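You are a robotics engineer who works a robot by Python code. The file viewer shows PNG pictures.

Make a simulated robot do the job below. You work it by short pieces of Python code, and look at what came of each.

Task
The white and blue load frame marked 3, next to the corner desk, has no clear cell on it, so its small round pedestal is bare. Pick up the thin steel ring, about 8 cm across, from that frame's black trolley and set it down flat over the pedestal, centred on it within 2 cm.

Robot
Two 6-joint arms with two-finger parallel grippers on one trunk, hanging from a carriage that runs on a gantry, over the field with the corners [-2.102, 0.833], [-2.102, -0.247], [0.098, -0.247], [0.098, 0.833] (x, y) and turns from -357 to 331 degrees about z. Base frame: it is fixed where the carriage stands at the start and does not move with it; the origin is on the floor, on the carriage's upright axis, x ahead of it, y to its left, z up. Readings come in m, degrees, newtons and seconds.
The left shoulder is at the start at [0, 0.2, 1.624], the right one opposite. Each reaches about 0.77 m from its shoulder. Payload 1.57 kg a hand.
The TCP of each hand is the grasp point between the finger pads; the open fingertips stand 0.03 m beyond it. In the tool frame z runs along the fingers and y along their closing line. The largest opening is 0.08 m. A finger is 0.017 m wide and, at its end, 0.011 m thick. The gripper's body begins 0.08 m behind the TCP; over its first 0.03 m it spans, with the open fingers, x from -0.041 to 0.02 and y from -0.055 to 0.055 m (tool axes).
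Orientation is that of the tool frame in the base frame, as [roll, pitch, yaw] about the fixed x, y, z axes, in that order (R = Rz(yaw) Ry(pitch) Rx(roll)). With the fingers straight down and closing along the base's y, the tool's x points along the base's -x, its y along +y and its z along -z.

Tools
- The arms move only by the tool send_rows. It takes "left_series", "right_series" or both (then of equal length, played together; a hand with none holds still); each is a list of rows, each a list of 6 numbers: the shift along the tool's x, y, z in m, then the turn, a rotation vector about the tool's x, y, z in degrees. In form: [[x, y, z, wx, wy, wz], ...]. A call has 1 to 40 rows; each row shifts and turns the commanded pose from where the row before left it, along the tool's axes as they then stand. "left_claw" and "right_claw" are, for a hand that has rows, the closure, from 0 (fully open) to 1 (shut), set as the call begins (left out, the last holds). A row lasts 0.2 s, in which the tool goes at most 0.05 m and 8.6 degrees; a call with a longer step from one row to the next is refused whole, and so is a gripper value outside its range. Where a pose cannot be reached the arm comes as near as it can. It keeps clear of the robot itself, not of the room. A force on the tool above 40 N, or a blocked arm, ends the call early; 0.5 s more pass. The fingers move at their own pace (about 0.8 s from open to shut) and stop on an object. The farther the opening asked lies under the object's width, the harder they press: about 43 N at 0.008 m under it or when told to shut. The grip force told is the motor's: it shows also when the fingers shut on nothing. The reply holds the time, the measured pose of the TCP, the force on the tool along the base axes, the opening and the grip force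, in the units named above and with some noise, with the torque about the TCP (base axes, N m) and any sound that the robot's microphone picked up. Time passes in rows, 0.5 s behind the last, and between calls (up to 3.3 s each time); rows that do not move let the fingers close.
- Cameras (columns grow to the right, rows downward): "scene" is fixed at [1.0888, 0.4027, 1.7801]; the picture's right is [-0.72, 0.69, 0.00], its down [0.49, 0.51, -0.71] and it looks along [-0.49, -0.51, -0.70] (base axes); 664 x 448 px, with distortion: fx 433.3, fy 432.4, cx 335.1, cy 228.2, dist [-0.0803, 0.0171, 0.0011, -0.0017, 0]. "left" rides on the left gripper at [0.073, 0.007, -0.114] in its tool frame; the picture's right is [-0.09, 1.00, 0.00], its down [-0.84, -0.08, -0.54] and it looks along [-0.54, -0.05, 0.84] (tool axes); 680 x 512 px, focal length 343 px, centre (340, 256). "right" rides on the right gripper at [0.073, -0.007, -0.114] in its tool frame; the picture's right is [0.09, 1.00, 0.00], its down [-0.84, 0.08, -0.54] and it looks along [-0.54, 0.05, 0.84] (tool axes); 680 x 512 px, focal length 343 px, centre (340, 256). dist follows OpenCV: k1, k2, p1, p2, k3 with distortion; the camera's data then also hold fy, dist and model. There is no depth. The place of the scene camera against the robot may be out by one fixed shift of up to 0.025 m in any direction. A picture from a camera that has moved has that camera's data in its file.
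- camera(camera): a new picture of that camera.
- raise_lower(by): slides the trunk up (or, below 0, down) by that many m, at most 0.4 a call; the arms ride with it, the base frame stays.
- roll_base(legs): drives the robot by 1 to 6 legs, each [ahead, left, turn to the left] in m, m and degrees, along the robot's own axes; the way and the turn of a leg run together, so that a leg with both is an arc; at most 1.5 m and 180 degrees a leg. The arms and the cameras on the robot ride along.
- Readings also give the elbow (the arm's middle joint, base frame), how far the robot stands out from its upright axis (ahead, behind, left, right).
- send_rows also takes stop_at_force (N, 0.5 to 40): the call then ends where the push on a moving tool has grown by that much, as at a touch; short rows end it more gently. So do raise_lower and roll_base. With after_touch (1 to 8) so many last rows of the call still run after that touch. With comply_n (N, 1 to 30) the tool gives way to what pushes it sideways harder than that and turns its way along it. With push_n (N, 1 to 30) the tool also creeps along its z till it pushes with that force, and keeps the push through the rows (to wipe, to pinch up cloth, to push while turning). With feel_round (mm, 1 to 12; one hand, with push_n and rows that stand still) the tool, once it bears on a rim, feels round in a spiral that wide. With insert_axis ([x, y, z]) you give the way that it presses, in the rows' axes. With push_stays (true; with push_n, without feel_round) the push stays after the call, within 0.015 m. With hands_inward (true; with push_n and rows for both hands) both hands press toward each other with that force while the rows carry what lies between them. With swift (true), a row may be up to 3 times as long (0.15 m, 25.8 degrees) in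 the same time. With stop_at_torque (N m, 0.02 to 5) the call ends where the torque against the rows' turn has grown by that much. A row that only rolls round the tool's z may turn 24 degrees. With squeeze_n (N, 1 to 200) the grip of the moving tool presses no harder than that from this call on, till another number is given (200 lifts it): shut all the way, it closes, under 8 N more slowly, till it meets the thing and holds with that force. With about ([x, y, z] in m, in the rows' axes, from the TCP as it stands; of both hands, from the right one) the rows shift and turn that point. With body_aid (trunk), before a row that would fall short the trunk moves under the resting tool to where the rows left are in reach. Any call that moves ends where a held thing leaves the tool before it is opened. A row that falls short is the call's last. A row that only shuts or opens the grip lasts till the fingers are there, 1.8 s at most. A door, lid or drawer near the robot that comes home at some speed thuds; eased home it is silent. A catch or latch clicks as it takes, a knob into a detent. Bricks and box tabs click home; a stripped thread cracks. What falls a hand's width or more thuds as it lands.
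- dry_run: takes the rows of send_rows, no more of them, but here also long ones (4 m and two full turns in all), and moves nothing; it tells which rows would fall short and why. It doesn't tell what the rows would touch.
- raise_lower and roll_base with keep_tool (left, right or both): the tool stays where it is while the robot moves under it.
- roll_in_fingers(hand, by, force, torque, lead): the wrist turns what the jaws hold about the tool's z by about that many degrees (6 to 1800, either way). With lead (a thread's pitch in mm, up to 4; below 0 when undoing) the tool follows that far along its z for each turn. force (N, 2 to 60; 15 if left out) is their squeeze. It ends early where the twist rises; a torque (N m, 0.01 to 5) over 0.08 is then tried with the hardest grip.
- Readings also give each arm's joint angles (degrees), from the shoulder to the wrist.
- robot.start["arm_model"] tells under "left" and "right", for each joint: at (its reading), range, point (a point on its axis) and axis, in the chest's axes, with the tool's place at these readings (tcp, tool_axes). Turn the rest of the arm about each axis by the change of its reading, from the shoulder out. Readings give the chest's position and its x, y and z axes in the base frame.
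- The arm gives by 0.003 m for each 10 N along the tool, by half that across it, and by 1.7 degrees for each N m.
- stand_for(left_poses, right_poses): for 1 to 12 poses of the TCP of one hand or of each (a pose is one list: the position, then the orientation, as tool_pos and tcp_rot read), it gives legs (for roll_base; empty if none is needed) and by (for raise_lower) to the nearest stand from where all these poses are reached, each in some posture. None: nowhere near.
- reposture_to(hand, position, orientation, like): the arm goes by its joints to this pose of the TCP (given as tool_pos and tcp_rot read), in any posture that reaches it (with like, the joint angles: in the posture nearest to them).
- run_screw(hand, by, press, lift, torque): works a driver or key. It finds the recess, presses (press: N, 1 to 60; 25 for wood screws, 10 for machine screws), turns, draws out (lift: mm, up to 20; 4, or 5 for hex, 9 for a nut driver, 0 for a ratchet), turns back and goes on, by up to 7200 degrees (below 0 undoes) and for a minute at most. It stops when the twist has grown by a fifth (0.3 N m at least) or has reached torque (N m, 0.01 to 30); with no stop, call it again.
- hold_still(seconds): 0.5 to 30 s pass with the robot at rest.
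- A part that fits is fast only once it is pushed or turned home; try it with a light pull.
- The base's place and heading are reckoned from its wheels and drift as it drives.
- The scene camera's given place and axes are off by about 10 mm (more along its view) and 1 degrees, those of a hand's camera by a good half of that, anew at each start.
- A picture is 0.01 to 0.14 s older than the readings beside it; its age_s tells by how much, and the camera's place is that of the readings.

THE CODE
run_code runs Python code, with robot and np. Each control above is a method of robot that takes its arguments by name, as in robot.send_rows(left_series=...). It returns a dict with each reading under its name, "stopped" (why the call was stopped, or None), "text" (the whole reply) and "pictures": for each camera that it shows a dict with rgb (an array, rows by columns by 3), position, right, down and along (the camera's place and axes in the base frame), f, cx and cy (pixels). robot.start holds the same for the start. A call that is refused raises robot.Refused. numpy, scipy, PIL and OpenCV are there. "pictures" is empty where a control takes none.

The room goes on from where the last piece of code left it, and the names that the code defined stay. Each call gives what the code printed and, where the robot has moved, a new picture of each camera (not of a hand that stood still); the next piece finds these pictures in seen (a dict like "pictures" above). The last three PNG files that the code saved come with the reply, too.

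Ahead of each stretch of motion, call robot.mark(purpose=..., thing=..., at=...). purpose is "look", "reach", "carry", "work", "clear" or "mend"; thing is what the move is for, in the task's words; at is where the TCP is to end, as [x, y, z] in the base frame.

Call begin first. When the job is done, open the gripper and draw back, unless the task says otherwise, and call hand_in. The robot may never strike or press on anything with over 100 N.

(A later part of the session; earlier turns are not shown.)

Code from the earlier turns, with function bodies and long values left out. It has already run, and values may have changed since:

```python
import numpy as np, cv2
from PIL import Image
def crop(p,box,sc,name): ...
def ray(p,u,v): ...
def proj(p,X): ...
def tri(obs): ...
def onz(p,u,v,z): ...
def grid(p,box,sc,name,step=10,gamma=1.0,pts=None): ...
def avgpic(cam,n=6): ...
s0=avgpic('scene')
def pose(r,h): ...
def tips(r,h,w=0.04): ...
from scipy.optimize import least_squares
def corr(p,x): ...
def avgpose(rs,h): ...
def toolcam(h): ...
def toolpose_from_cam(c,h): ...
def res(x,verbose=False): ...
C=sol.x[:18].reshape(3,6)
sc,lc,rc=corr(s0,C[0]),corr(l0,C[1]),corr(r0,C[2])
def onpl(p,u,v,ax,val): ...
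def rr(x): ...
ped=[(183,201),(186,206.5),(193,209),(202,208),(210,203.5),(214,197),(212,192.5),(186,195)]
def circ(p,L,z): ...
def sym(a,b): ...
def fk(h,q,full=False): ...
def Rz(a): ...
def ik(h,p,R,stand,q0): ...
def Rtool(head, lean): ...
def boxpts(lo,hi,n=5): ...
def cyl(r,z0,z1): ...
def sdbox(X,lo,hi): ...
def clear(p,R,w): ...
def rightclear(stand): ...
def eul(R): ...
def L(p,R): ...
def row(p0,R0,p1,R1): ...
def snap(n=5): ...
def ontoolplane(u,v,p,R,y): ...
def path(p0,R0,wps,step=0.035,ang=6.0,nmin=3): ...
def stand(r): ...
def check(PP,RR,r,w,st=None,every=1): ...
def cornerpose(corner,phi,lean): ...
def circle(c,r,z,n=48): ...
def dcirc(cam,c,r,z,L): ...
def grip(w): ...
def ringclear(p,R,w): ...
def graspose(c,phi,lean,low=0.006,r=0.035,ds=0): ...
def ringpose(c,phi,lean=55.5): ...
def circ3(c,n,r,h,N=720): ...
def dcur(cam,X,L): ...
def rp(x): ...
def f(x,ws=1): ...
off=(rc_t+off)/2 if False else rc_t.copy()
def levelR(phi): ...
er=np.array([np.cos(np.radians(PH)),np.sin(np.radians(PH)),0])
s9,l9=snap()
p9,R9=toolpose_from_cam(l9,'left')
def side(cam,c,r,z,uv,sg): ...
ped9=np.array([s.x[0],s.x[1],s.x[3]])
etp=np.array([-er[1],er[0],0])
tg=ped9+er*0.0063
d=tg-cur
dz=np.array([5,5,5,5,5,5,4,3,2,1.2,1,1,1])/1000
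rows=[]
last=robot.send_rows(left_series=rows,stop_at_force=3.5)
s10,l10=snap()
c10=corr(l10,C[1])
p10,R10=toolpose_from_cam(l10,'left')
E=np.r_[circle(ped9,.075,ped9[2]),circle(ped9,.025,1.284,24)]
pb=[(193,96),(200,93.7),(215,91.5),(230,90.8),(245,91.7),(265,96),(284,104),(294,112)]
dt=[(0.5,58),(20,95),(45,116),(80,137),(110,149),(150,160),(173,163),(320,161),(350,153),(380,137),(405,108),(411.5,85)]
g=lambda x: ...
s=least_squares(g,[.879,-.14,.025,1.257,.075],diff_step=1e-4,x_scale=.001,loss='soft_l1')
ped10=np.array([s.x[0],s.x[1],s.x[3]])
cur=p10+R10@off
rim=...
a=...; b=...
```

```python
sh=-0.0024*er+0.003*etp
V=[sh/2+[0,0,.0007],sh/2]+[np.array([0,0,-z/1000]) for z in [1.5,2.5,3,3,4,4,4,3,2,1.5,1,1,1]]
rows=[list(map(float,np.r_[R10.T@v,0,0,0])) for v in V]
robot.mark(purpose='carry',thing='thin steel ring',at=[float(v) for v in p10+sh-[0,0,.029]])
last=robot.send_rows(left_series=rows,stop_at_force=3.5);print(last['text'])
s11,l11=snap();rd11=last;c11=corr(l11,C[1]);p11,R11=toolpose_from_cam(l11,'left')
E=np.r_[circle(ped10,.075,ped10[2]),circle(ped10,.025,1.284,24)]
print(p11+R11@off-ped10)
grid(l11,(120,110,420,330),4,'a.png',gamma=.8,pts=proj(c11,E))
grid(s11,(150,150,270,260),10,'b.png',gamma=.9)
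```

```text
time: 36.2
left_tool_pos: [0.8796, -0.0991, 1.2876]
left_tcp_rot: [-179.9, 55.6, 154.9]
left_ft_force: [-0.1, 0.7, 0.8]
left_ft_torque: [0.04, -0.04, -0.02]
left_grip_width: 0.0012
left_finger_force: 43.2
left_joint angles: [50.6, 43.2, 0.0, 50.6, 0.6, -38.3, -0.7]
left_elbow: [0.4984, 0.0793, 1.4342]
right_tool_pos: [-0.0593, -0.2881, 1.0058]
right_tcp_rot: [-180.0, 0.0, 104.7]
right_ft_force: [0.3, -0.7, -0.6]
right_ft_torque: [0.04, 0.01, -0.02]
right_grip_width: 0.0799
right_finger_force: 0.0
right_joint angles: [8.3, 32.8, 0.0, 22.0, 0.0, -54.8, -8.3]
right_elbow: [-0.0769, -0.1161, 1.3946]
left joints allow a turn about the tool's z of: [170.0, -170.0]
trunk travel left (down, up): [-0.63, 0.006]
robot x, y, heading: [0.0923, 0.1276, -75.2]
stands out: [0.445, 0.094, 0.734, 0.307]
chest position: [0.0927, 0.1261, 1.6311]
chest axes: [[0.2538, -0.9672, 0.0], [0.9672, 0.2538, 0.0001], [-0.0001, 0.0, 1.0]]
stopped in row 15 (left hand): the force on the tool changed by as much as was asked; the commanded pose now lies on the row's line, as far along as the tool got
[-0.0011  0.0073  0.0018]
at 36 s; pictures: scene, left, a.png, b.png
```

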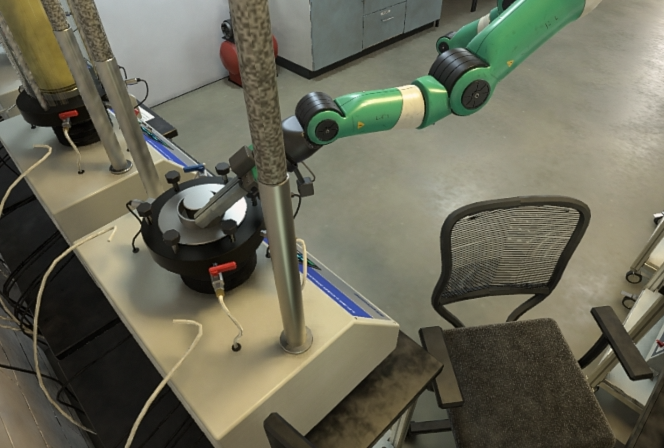

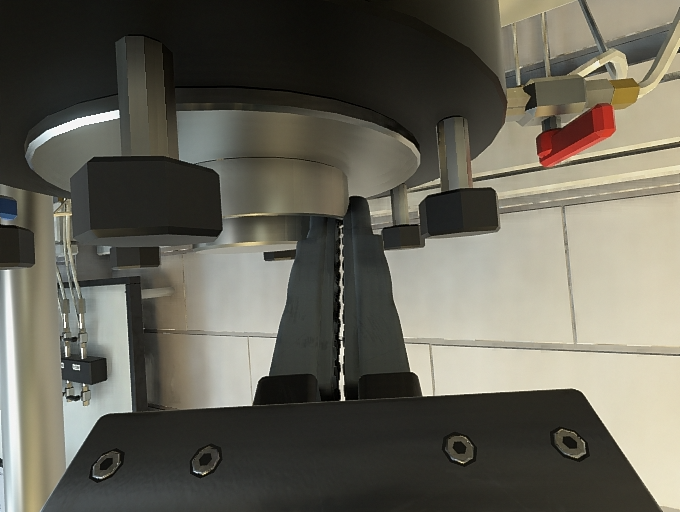

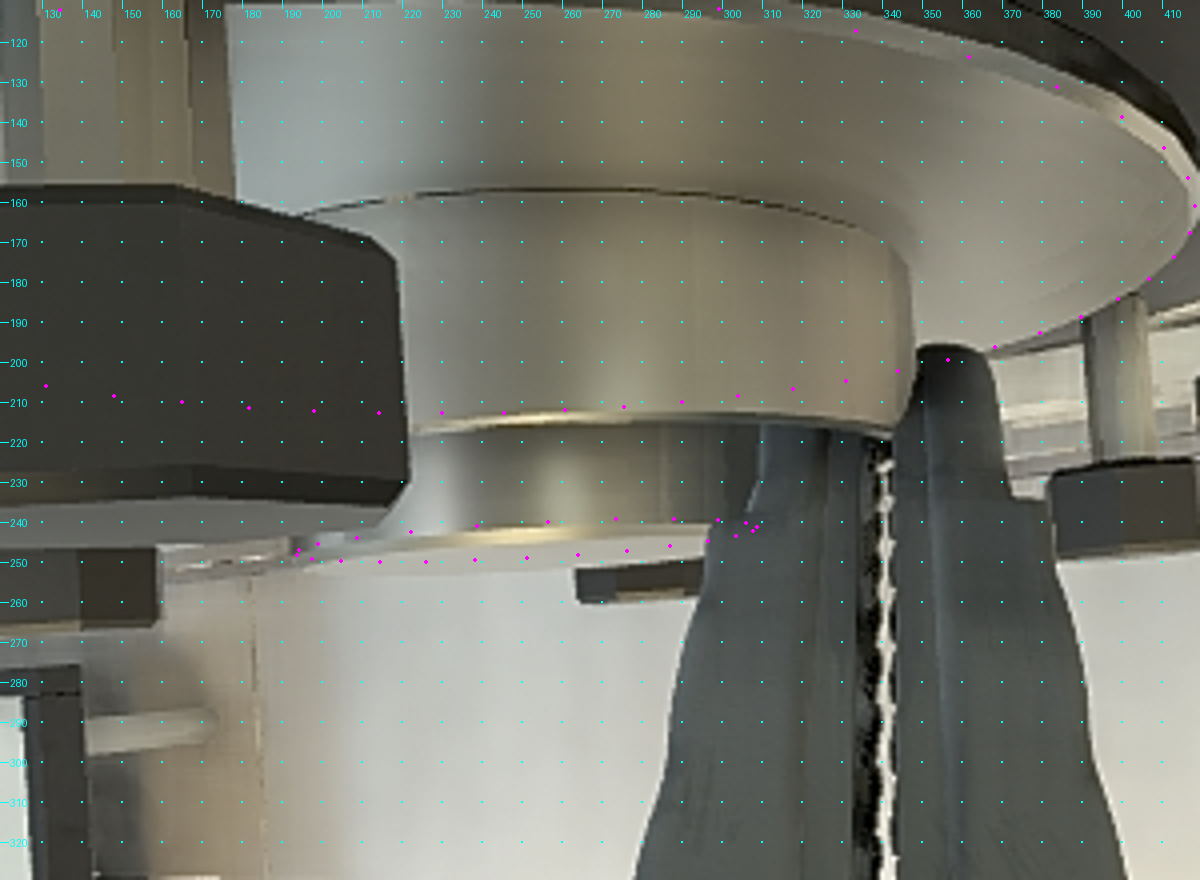

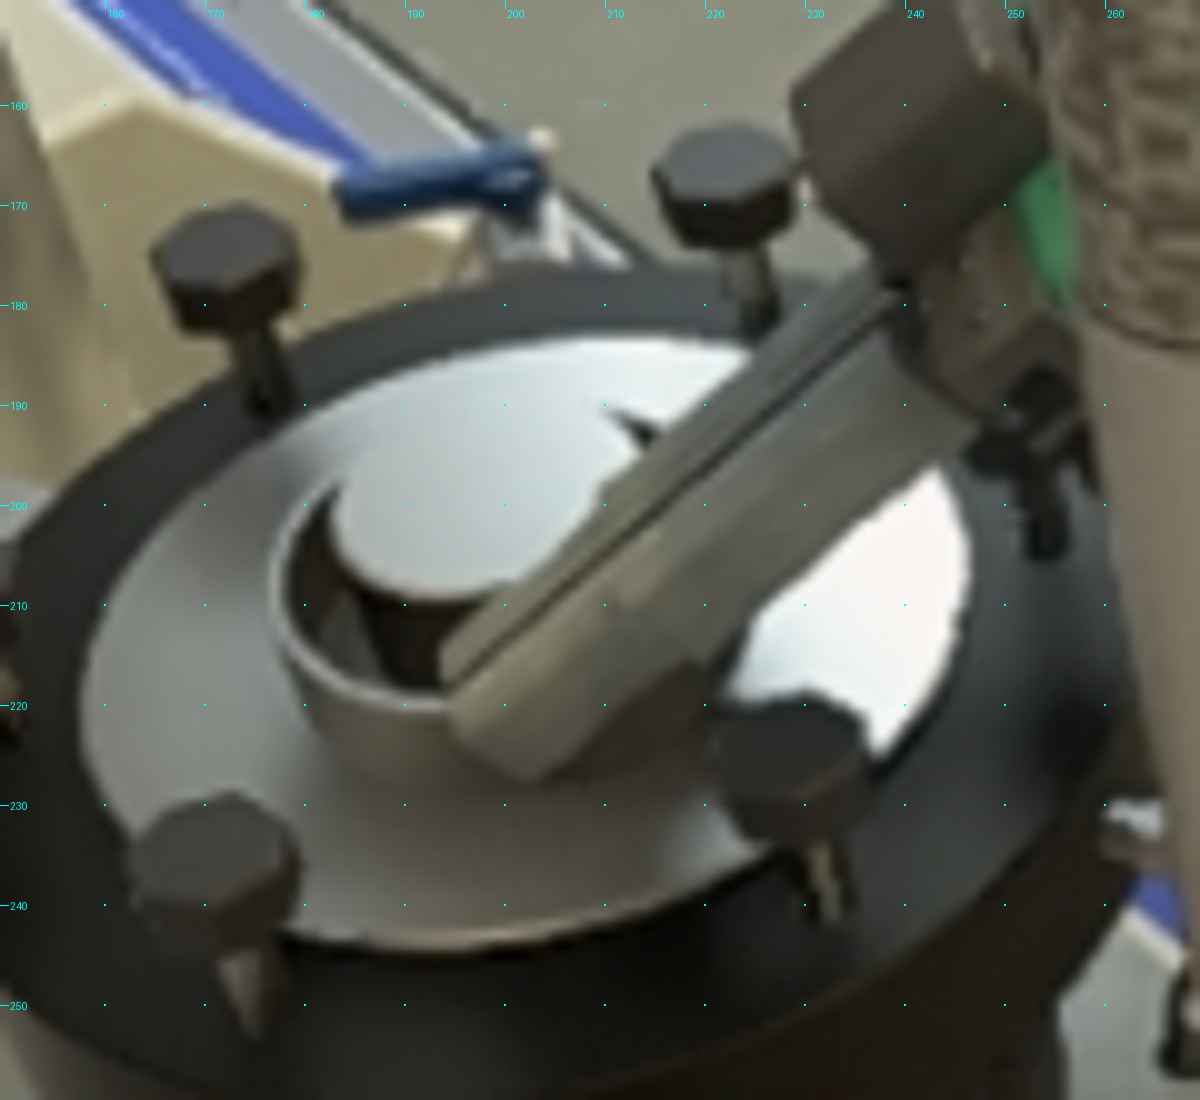

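```python
robot.mark(purpose='clear',thing='thin steel ring',at=[float(v) for v in p11+er*0.0012])
rows=[list(map(float,np.r_[R11.T@(er*0.0006),0,0,0]))]*2+[[0]*6]*2
last=robot.send_rows(left_series=rows,left_claw=0.895);print(last['text'])
s12,l12=snap();rd12=last;p12,R12=toolpose_from_cam(l12,'left')
grid(l12,(200,130,420,300),5,'a.png',gamma=.8)
grid(s12,(150,150,270,260),10,'b.png',gamma=.9)
```

```text
time: 37.4
left_tool_pos: [0.8807, -0.0976, 1.2882]
left_tcp_rot: [179.9, 55.7, 155.0]
left_ft_force: [1.4, 2.4, 1.3]
left_mean force: [1.32, 2.58, 1.96]
left_ft_torque: [0.02, -0.01, 0.04]
left_grip_width: 0.0089
left_finger_force: 0.1
left_joint angles: [50.7, 43.0, 0.0, 50.9, 0.7, -38.3, -0.8]
left_elbow: [0.497, 0.0811, 1.4311]
right_tool_pos: [-0.059, -0.2878, 1.0057]
right_tcp_rot: [-180.0, 0.0, 104.7]
right_ft_force: [-0.7, -0.4, 1.6]
right_mean force: [-0.07, -0.42, 0.05]
right_ft_torque: [-0.02, 0.0, 0.0]
right_grip_width: 0.0799
right_finger_force: 0.1
right_joint angles: [8.3, 32.8, 0.0, 22.0, 0.0, -54.8, -8.3]
right_elbow: [-0.0769, -0.1161, 1.3946]
left joints allow a turn about the tool's z of: [170.0, -170.0]
trunk travel left (down, up): [-0.63, 0.006]
robot x, y, heading: [0.0923, 0.1276, -75.2]
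stands out: [0.446, 0.094, 0.737, 0.307]
chest position: [0.0929, 0.1262, 1.6312]
chest axes: [[0.2539, -0.9672, -0.0001], [0.9672, 0.2539, 0.0003], [-0.0003, -0.0002, 1.0]]
at 37 s; pictures: scene, left, a.png, b.png
```

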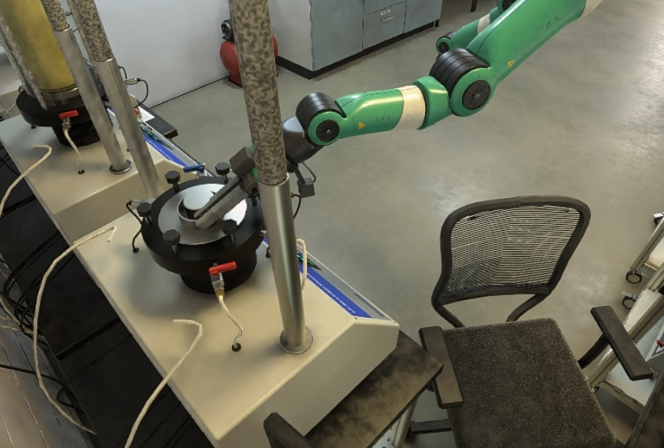

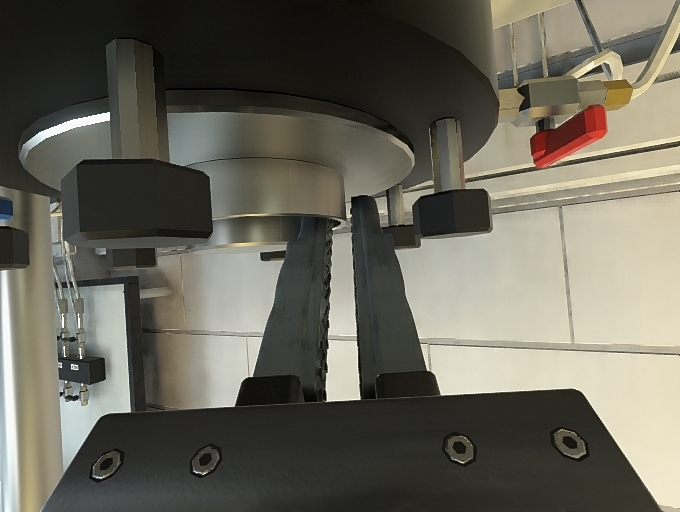

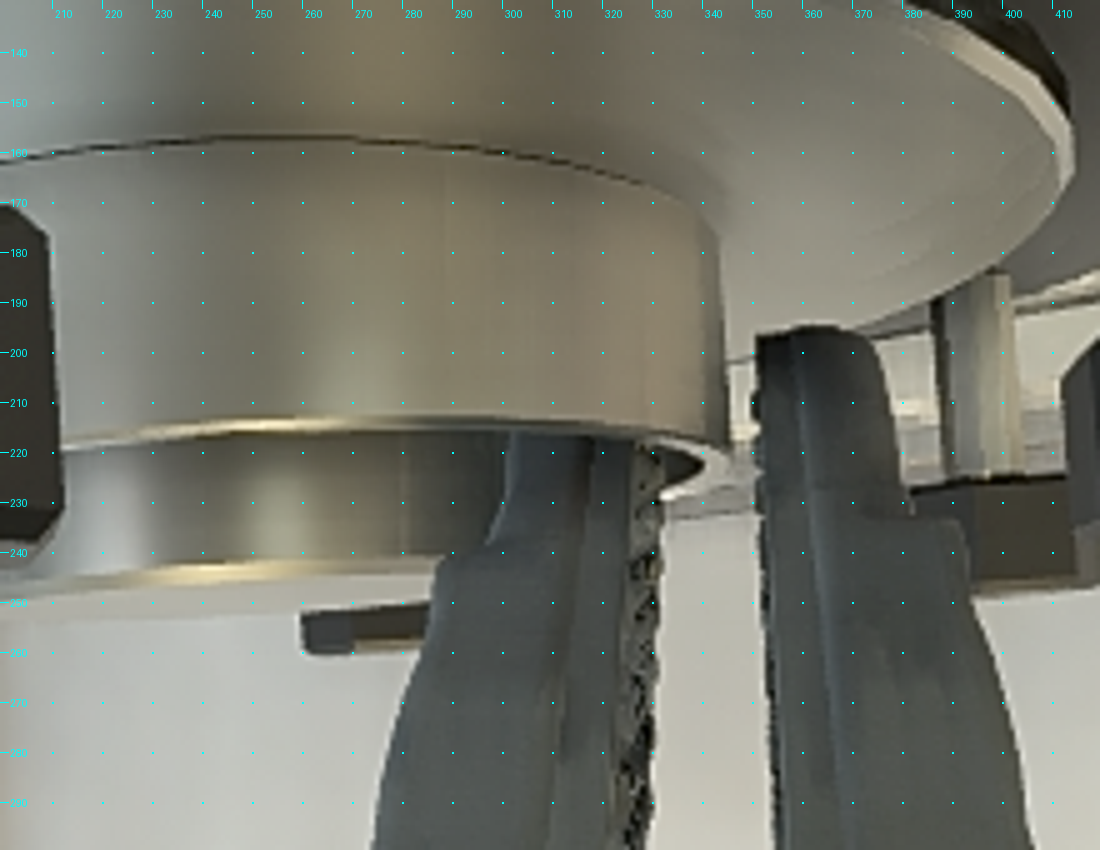

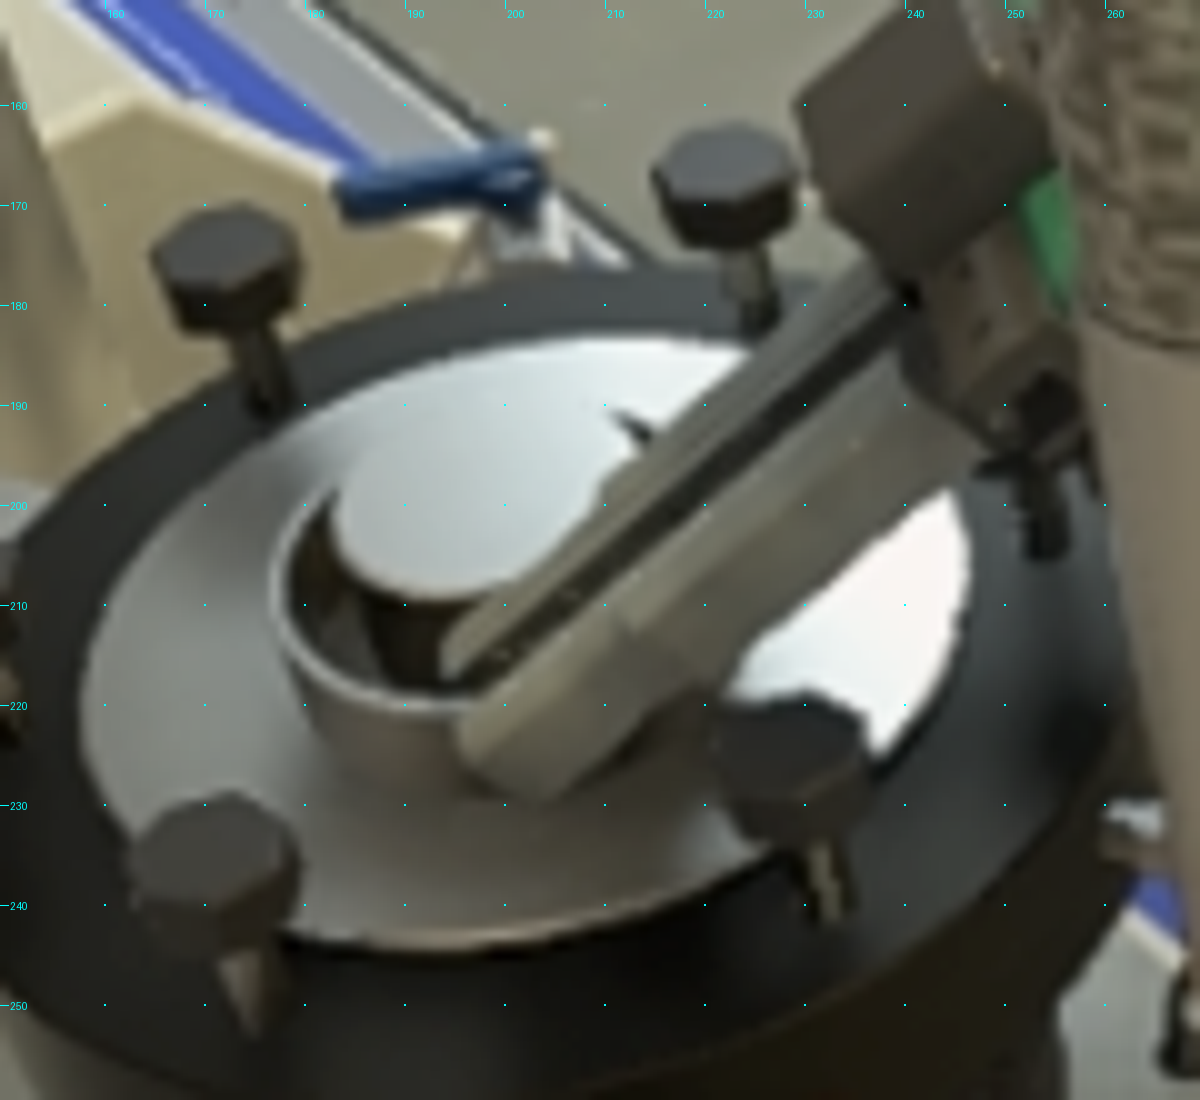

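```python
up=(p12+er*0.0008+etp*0.01+[0,0,0.042],R12)
rows1,P1,R1_=path(p12,R12,[(p12+er*0.0006+etp*0.002+[0,0,0.012],R12),up],step=0.01)
back=(np.array([0.735,-0.03,1.34]),Rtool(-25,70))
rows2,P2,R2_=path(*up,[(np.array([0.83,-0.074,1.342]),Rtool(-25,63)),back],step=0.035);check(P2,R2_,last,0.08)
t=robot.dry_run(left_series=rows1+rows2)['text'];print(t);assert 'every row' in t
robot.mark(purpose='clear',thing='thin steel ring',at=[float(v) for v in back[0]])
last=robot.send_rows(left_series=rows1);print(last['stopped'],last['left_tool_pos'],last['left_ft_force'])
s13,l13=snap();Image.fromarray(l13['rgb']).save('c.png')
dif=np.abs(s13['rgb'][212:228,175:186].astype(float)-s12['rgb'][212:228,175:186]).mean();print('ring patch change',dif)
assert last['stopped'] is None
grid(s13,(150,150,270,260),8,'b.png',gamma=.9)
```

```text
[ 0.871 -0.092  1.331] [ 51.  41.   0.  65.   1. -50.  -1.] 0.0 fing ('cell', 17)
[ 0.855 -0.085  1.337] [ 51.  35.   0.  75.   1. -52.  -1.] 0.0 fing ('cell', 24)
[ 0.831 -0.075  1.342] [ 51.  28.   0.  86.   0. -51.  -0.] 0.0 fing ('cell', 31)
[ 0.804 -0.062  1.342] [ 50.  21.   0.  95.   0. -52.  -0.] 0.0 fing ('cell', 32)
[ 0.776 -0.049  1.342] [ 50.  15.   0. 104.   0. -51.  -0.] 0.0 fing ('cell', 32)
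[ 0.752 -0.038  1.341] [ 51.   9.   0. 110.   0. -50.  -0.] 0.0 fing ('cell', 37)
[ 0.735 -0.03   1.34 ] [ 51.   5.   0. 114.   1. -49.  -0.] 0.0 fing ('cell', 44)
every row is in reach
None [0.8701, -0.0923, 1.3291] [0.5, -0.4, 0.9]
ring patch change 0.44696969696969696
at 39 s; pictures: scene, left, c.png, b.png
```

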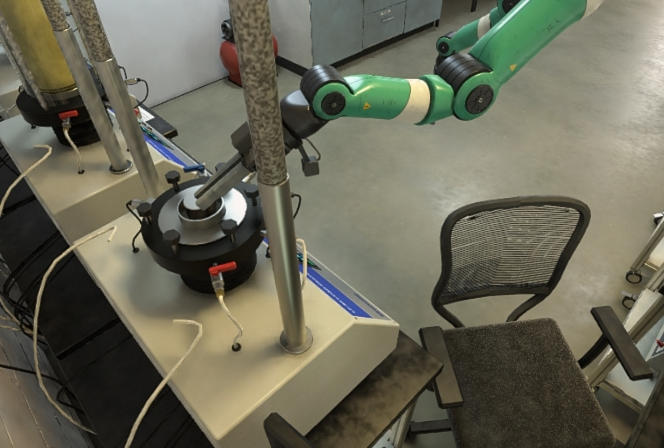

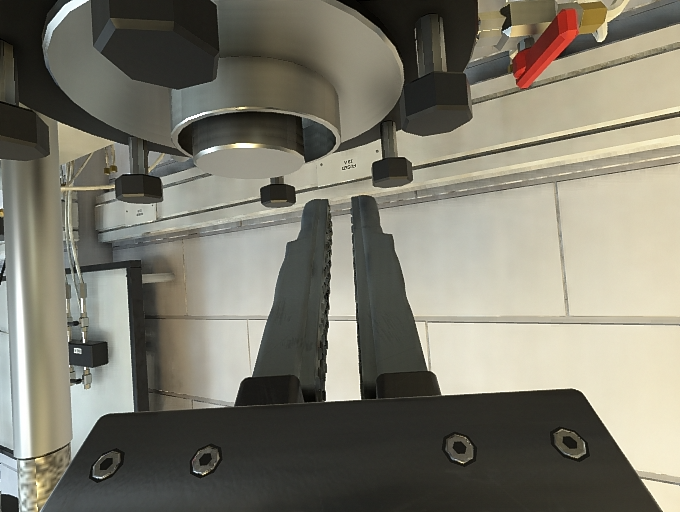

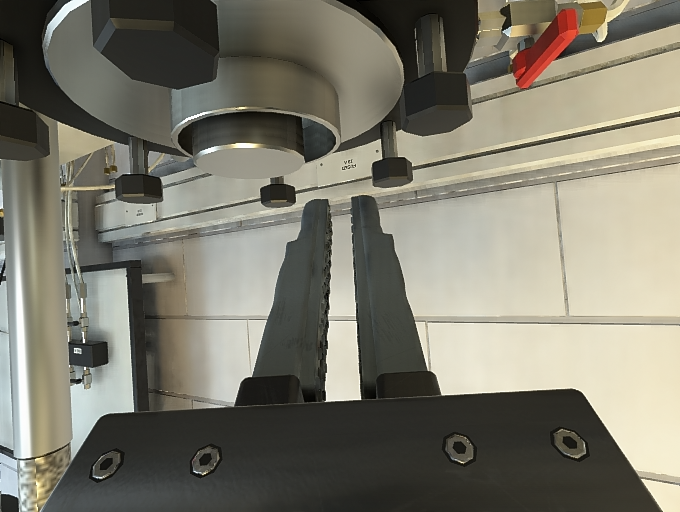

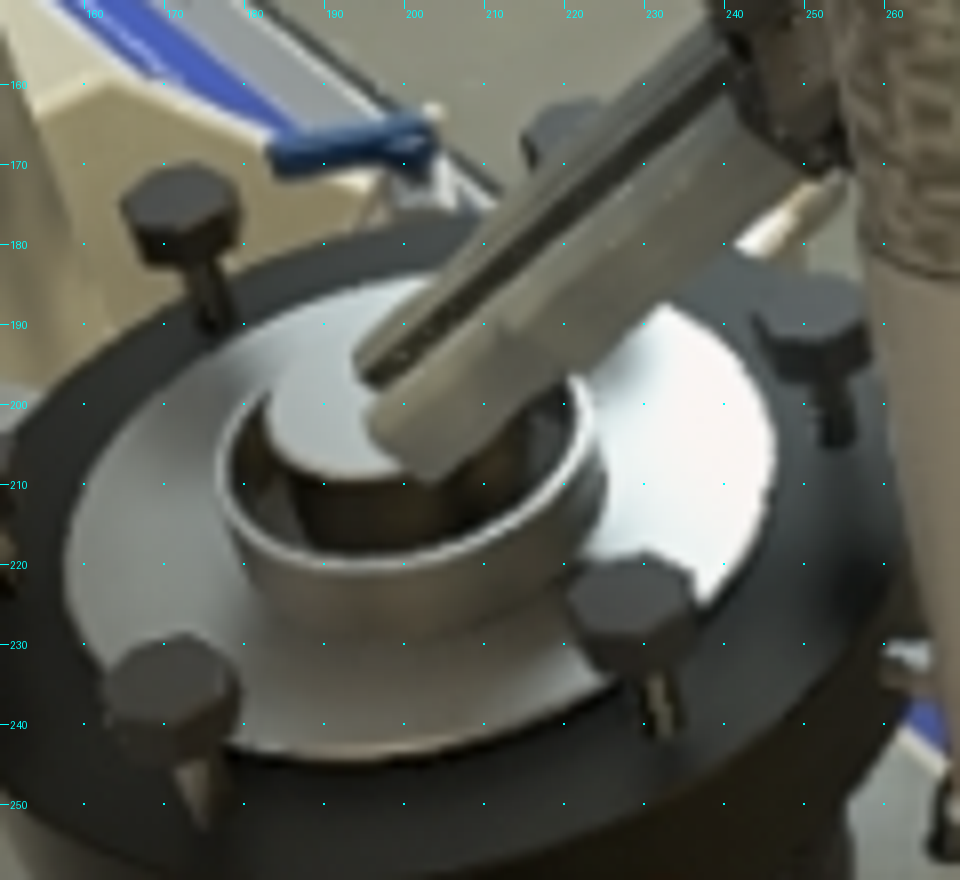

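```python
robot.mark(purpose='clear',thing='thin steel ring',at=[float(v) for v in back[0]])
last=robot.send_rows(left_series=rows2,left_claw=0.0);print(last['stopped'],last['left_tool_pos'],last['left_grip_width'],last['left_ft_force'])
s14,l14=snap()
rim=[(181,199.5),(177.3,207),(179.5,214),(186,218.8),(195,220.2),(205,218.3),(214,213.3),(220.5,206.5),(222.6,201),(221.3,197)]
a=circ(sc,rim,1.276);b=circ(sc,ped,1.2855);print(a,b,'offset mm',1000*np.linalg.norm(a[0][:2]-b[0][:2]))
grid(s14,(130,150,280,300),7,'a.png',gamma=.9)
Image.fromarray(np.clip(np.abs(s14['rgb'].astype(int)-s0['rgb'])*3,0,255).astype(np.uint8)).resize((996,672)).save('b.png')
```

```text
None [0.7354, -0.0303, 1.3388] 0.0799 [0.2, 0.3, -0.1]
(array([ 0.8811, -0.1361,  0.0369]), np.float64(0.0010622524267059827)) (array([ 0.8794, -0.1389,  0.025 ]), np.float64(0.0003771218635472279)) offset mm 3.2855967761523224
at 41 s; pictures: scene, left, a.png, b.png
```

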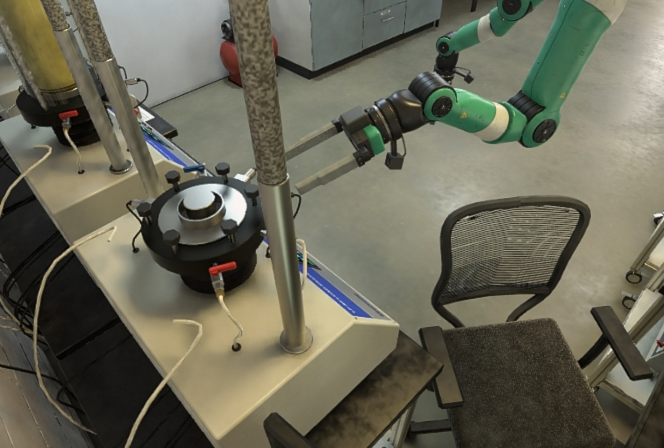

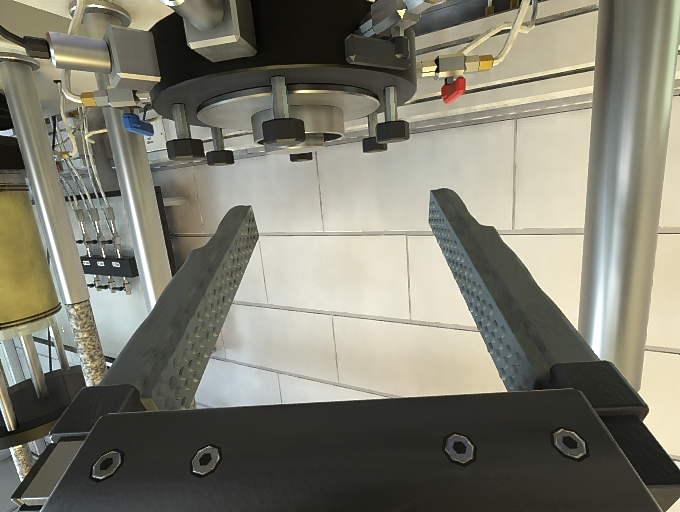

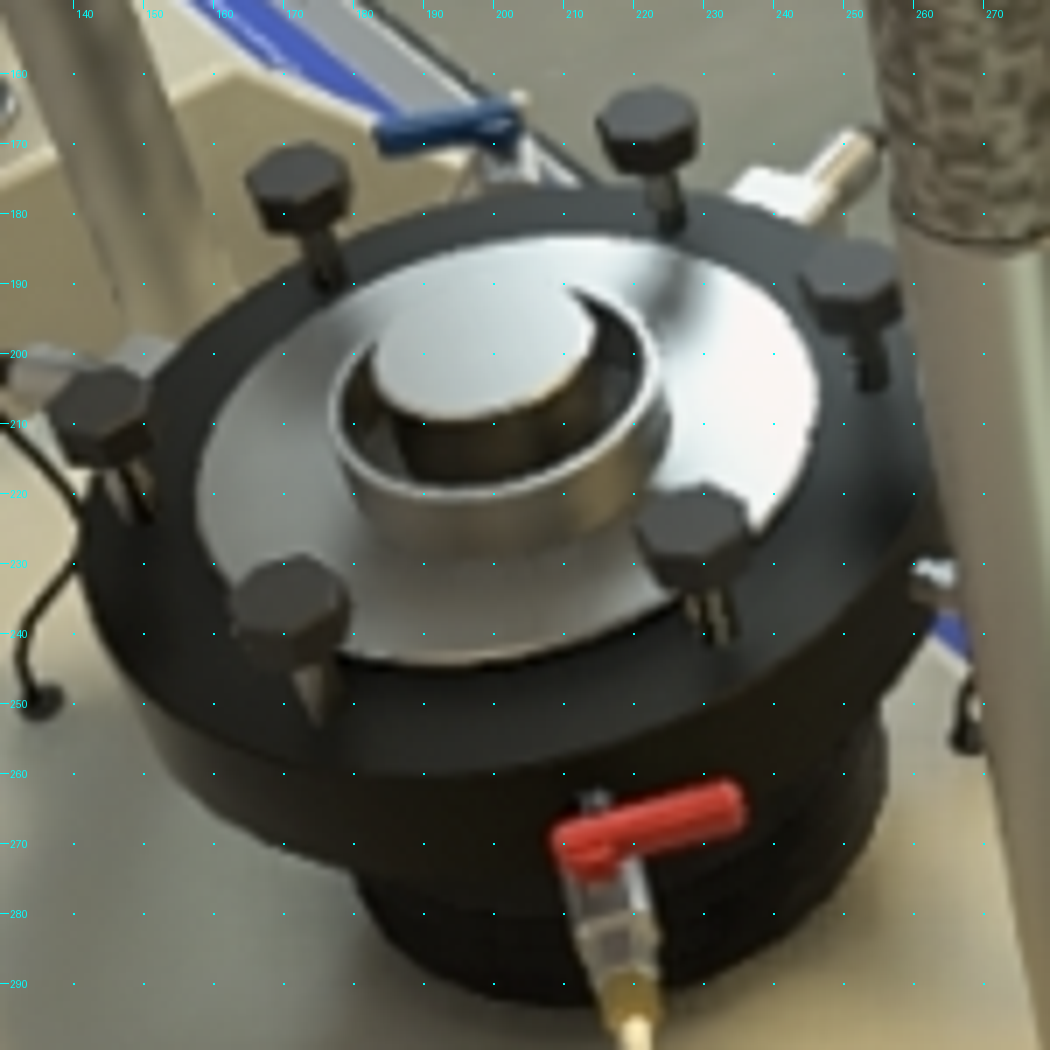

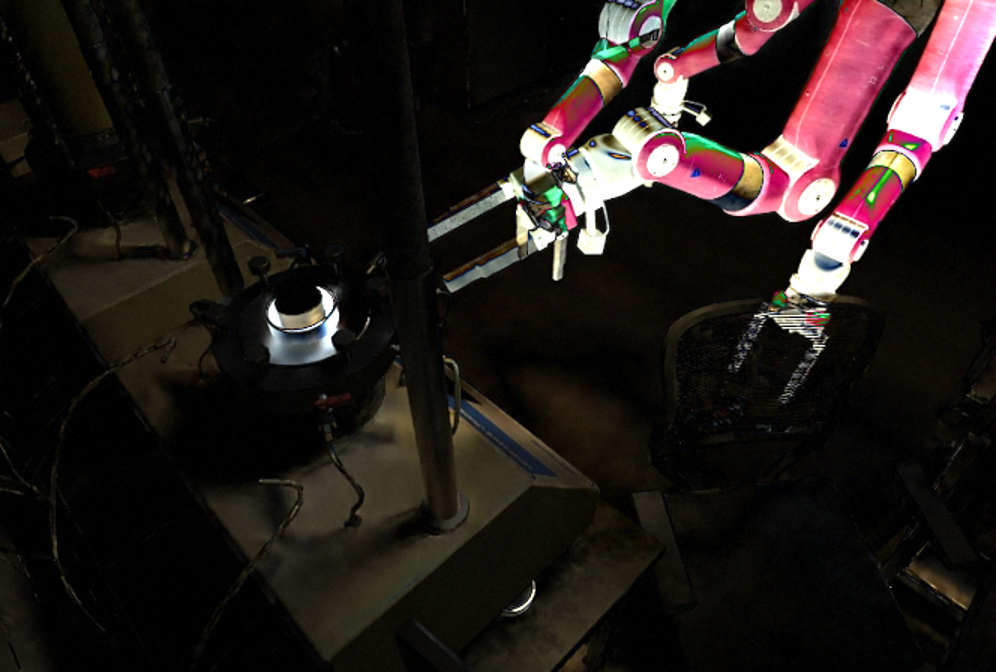

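Request:
hand_in()

```text
Handed in.
```

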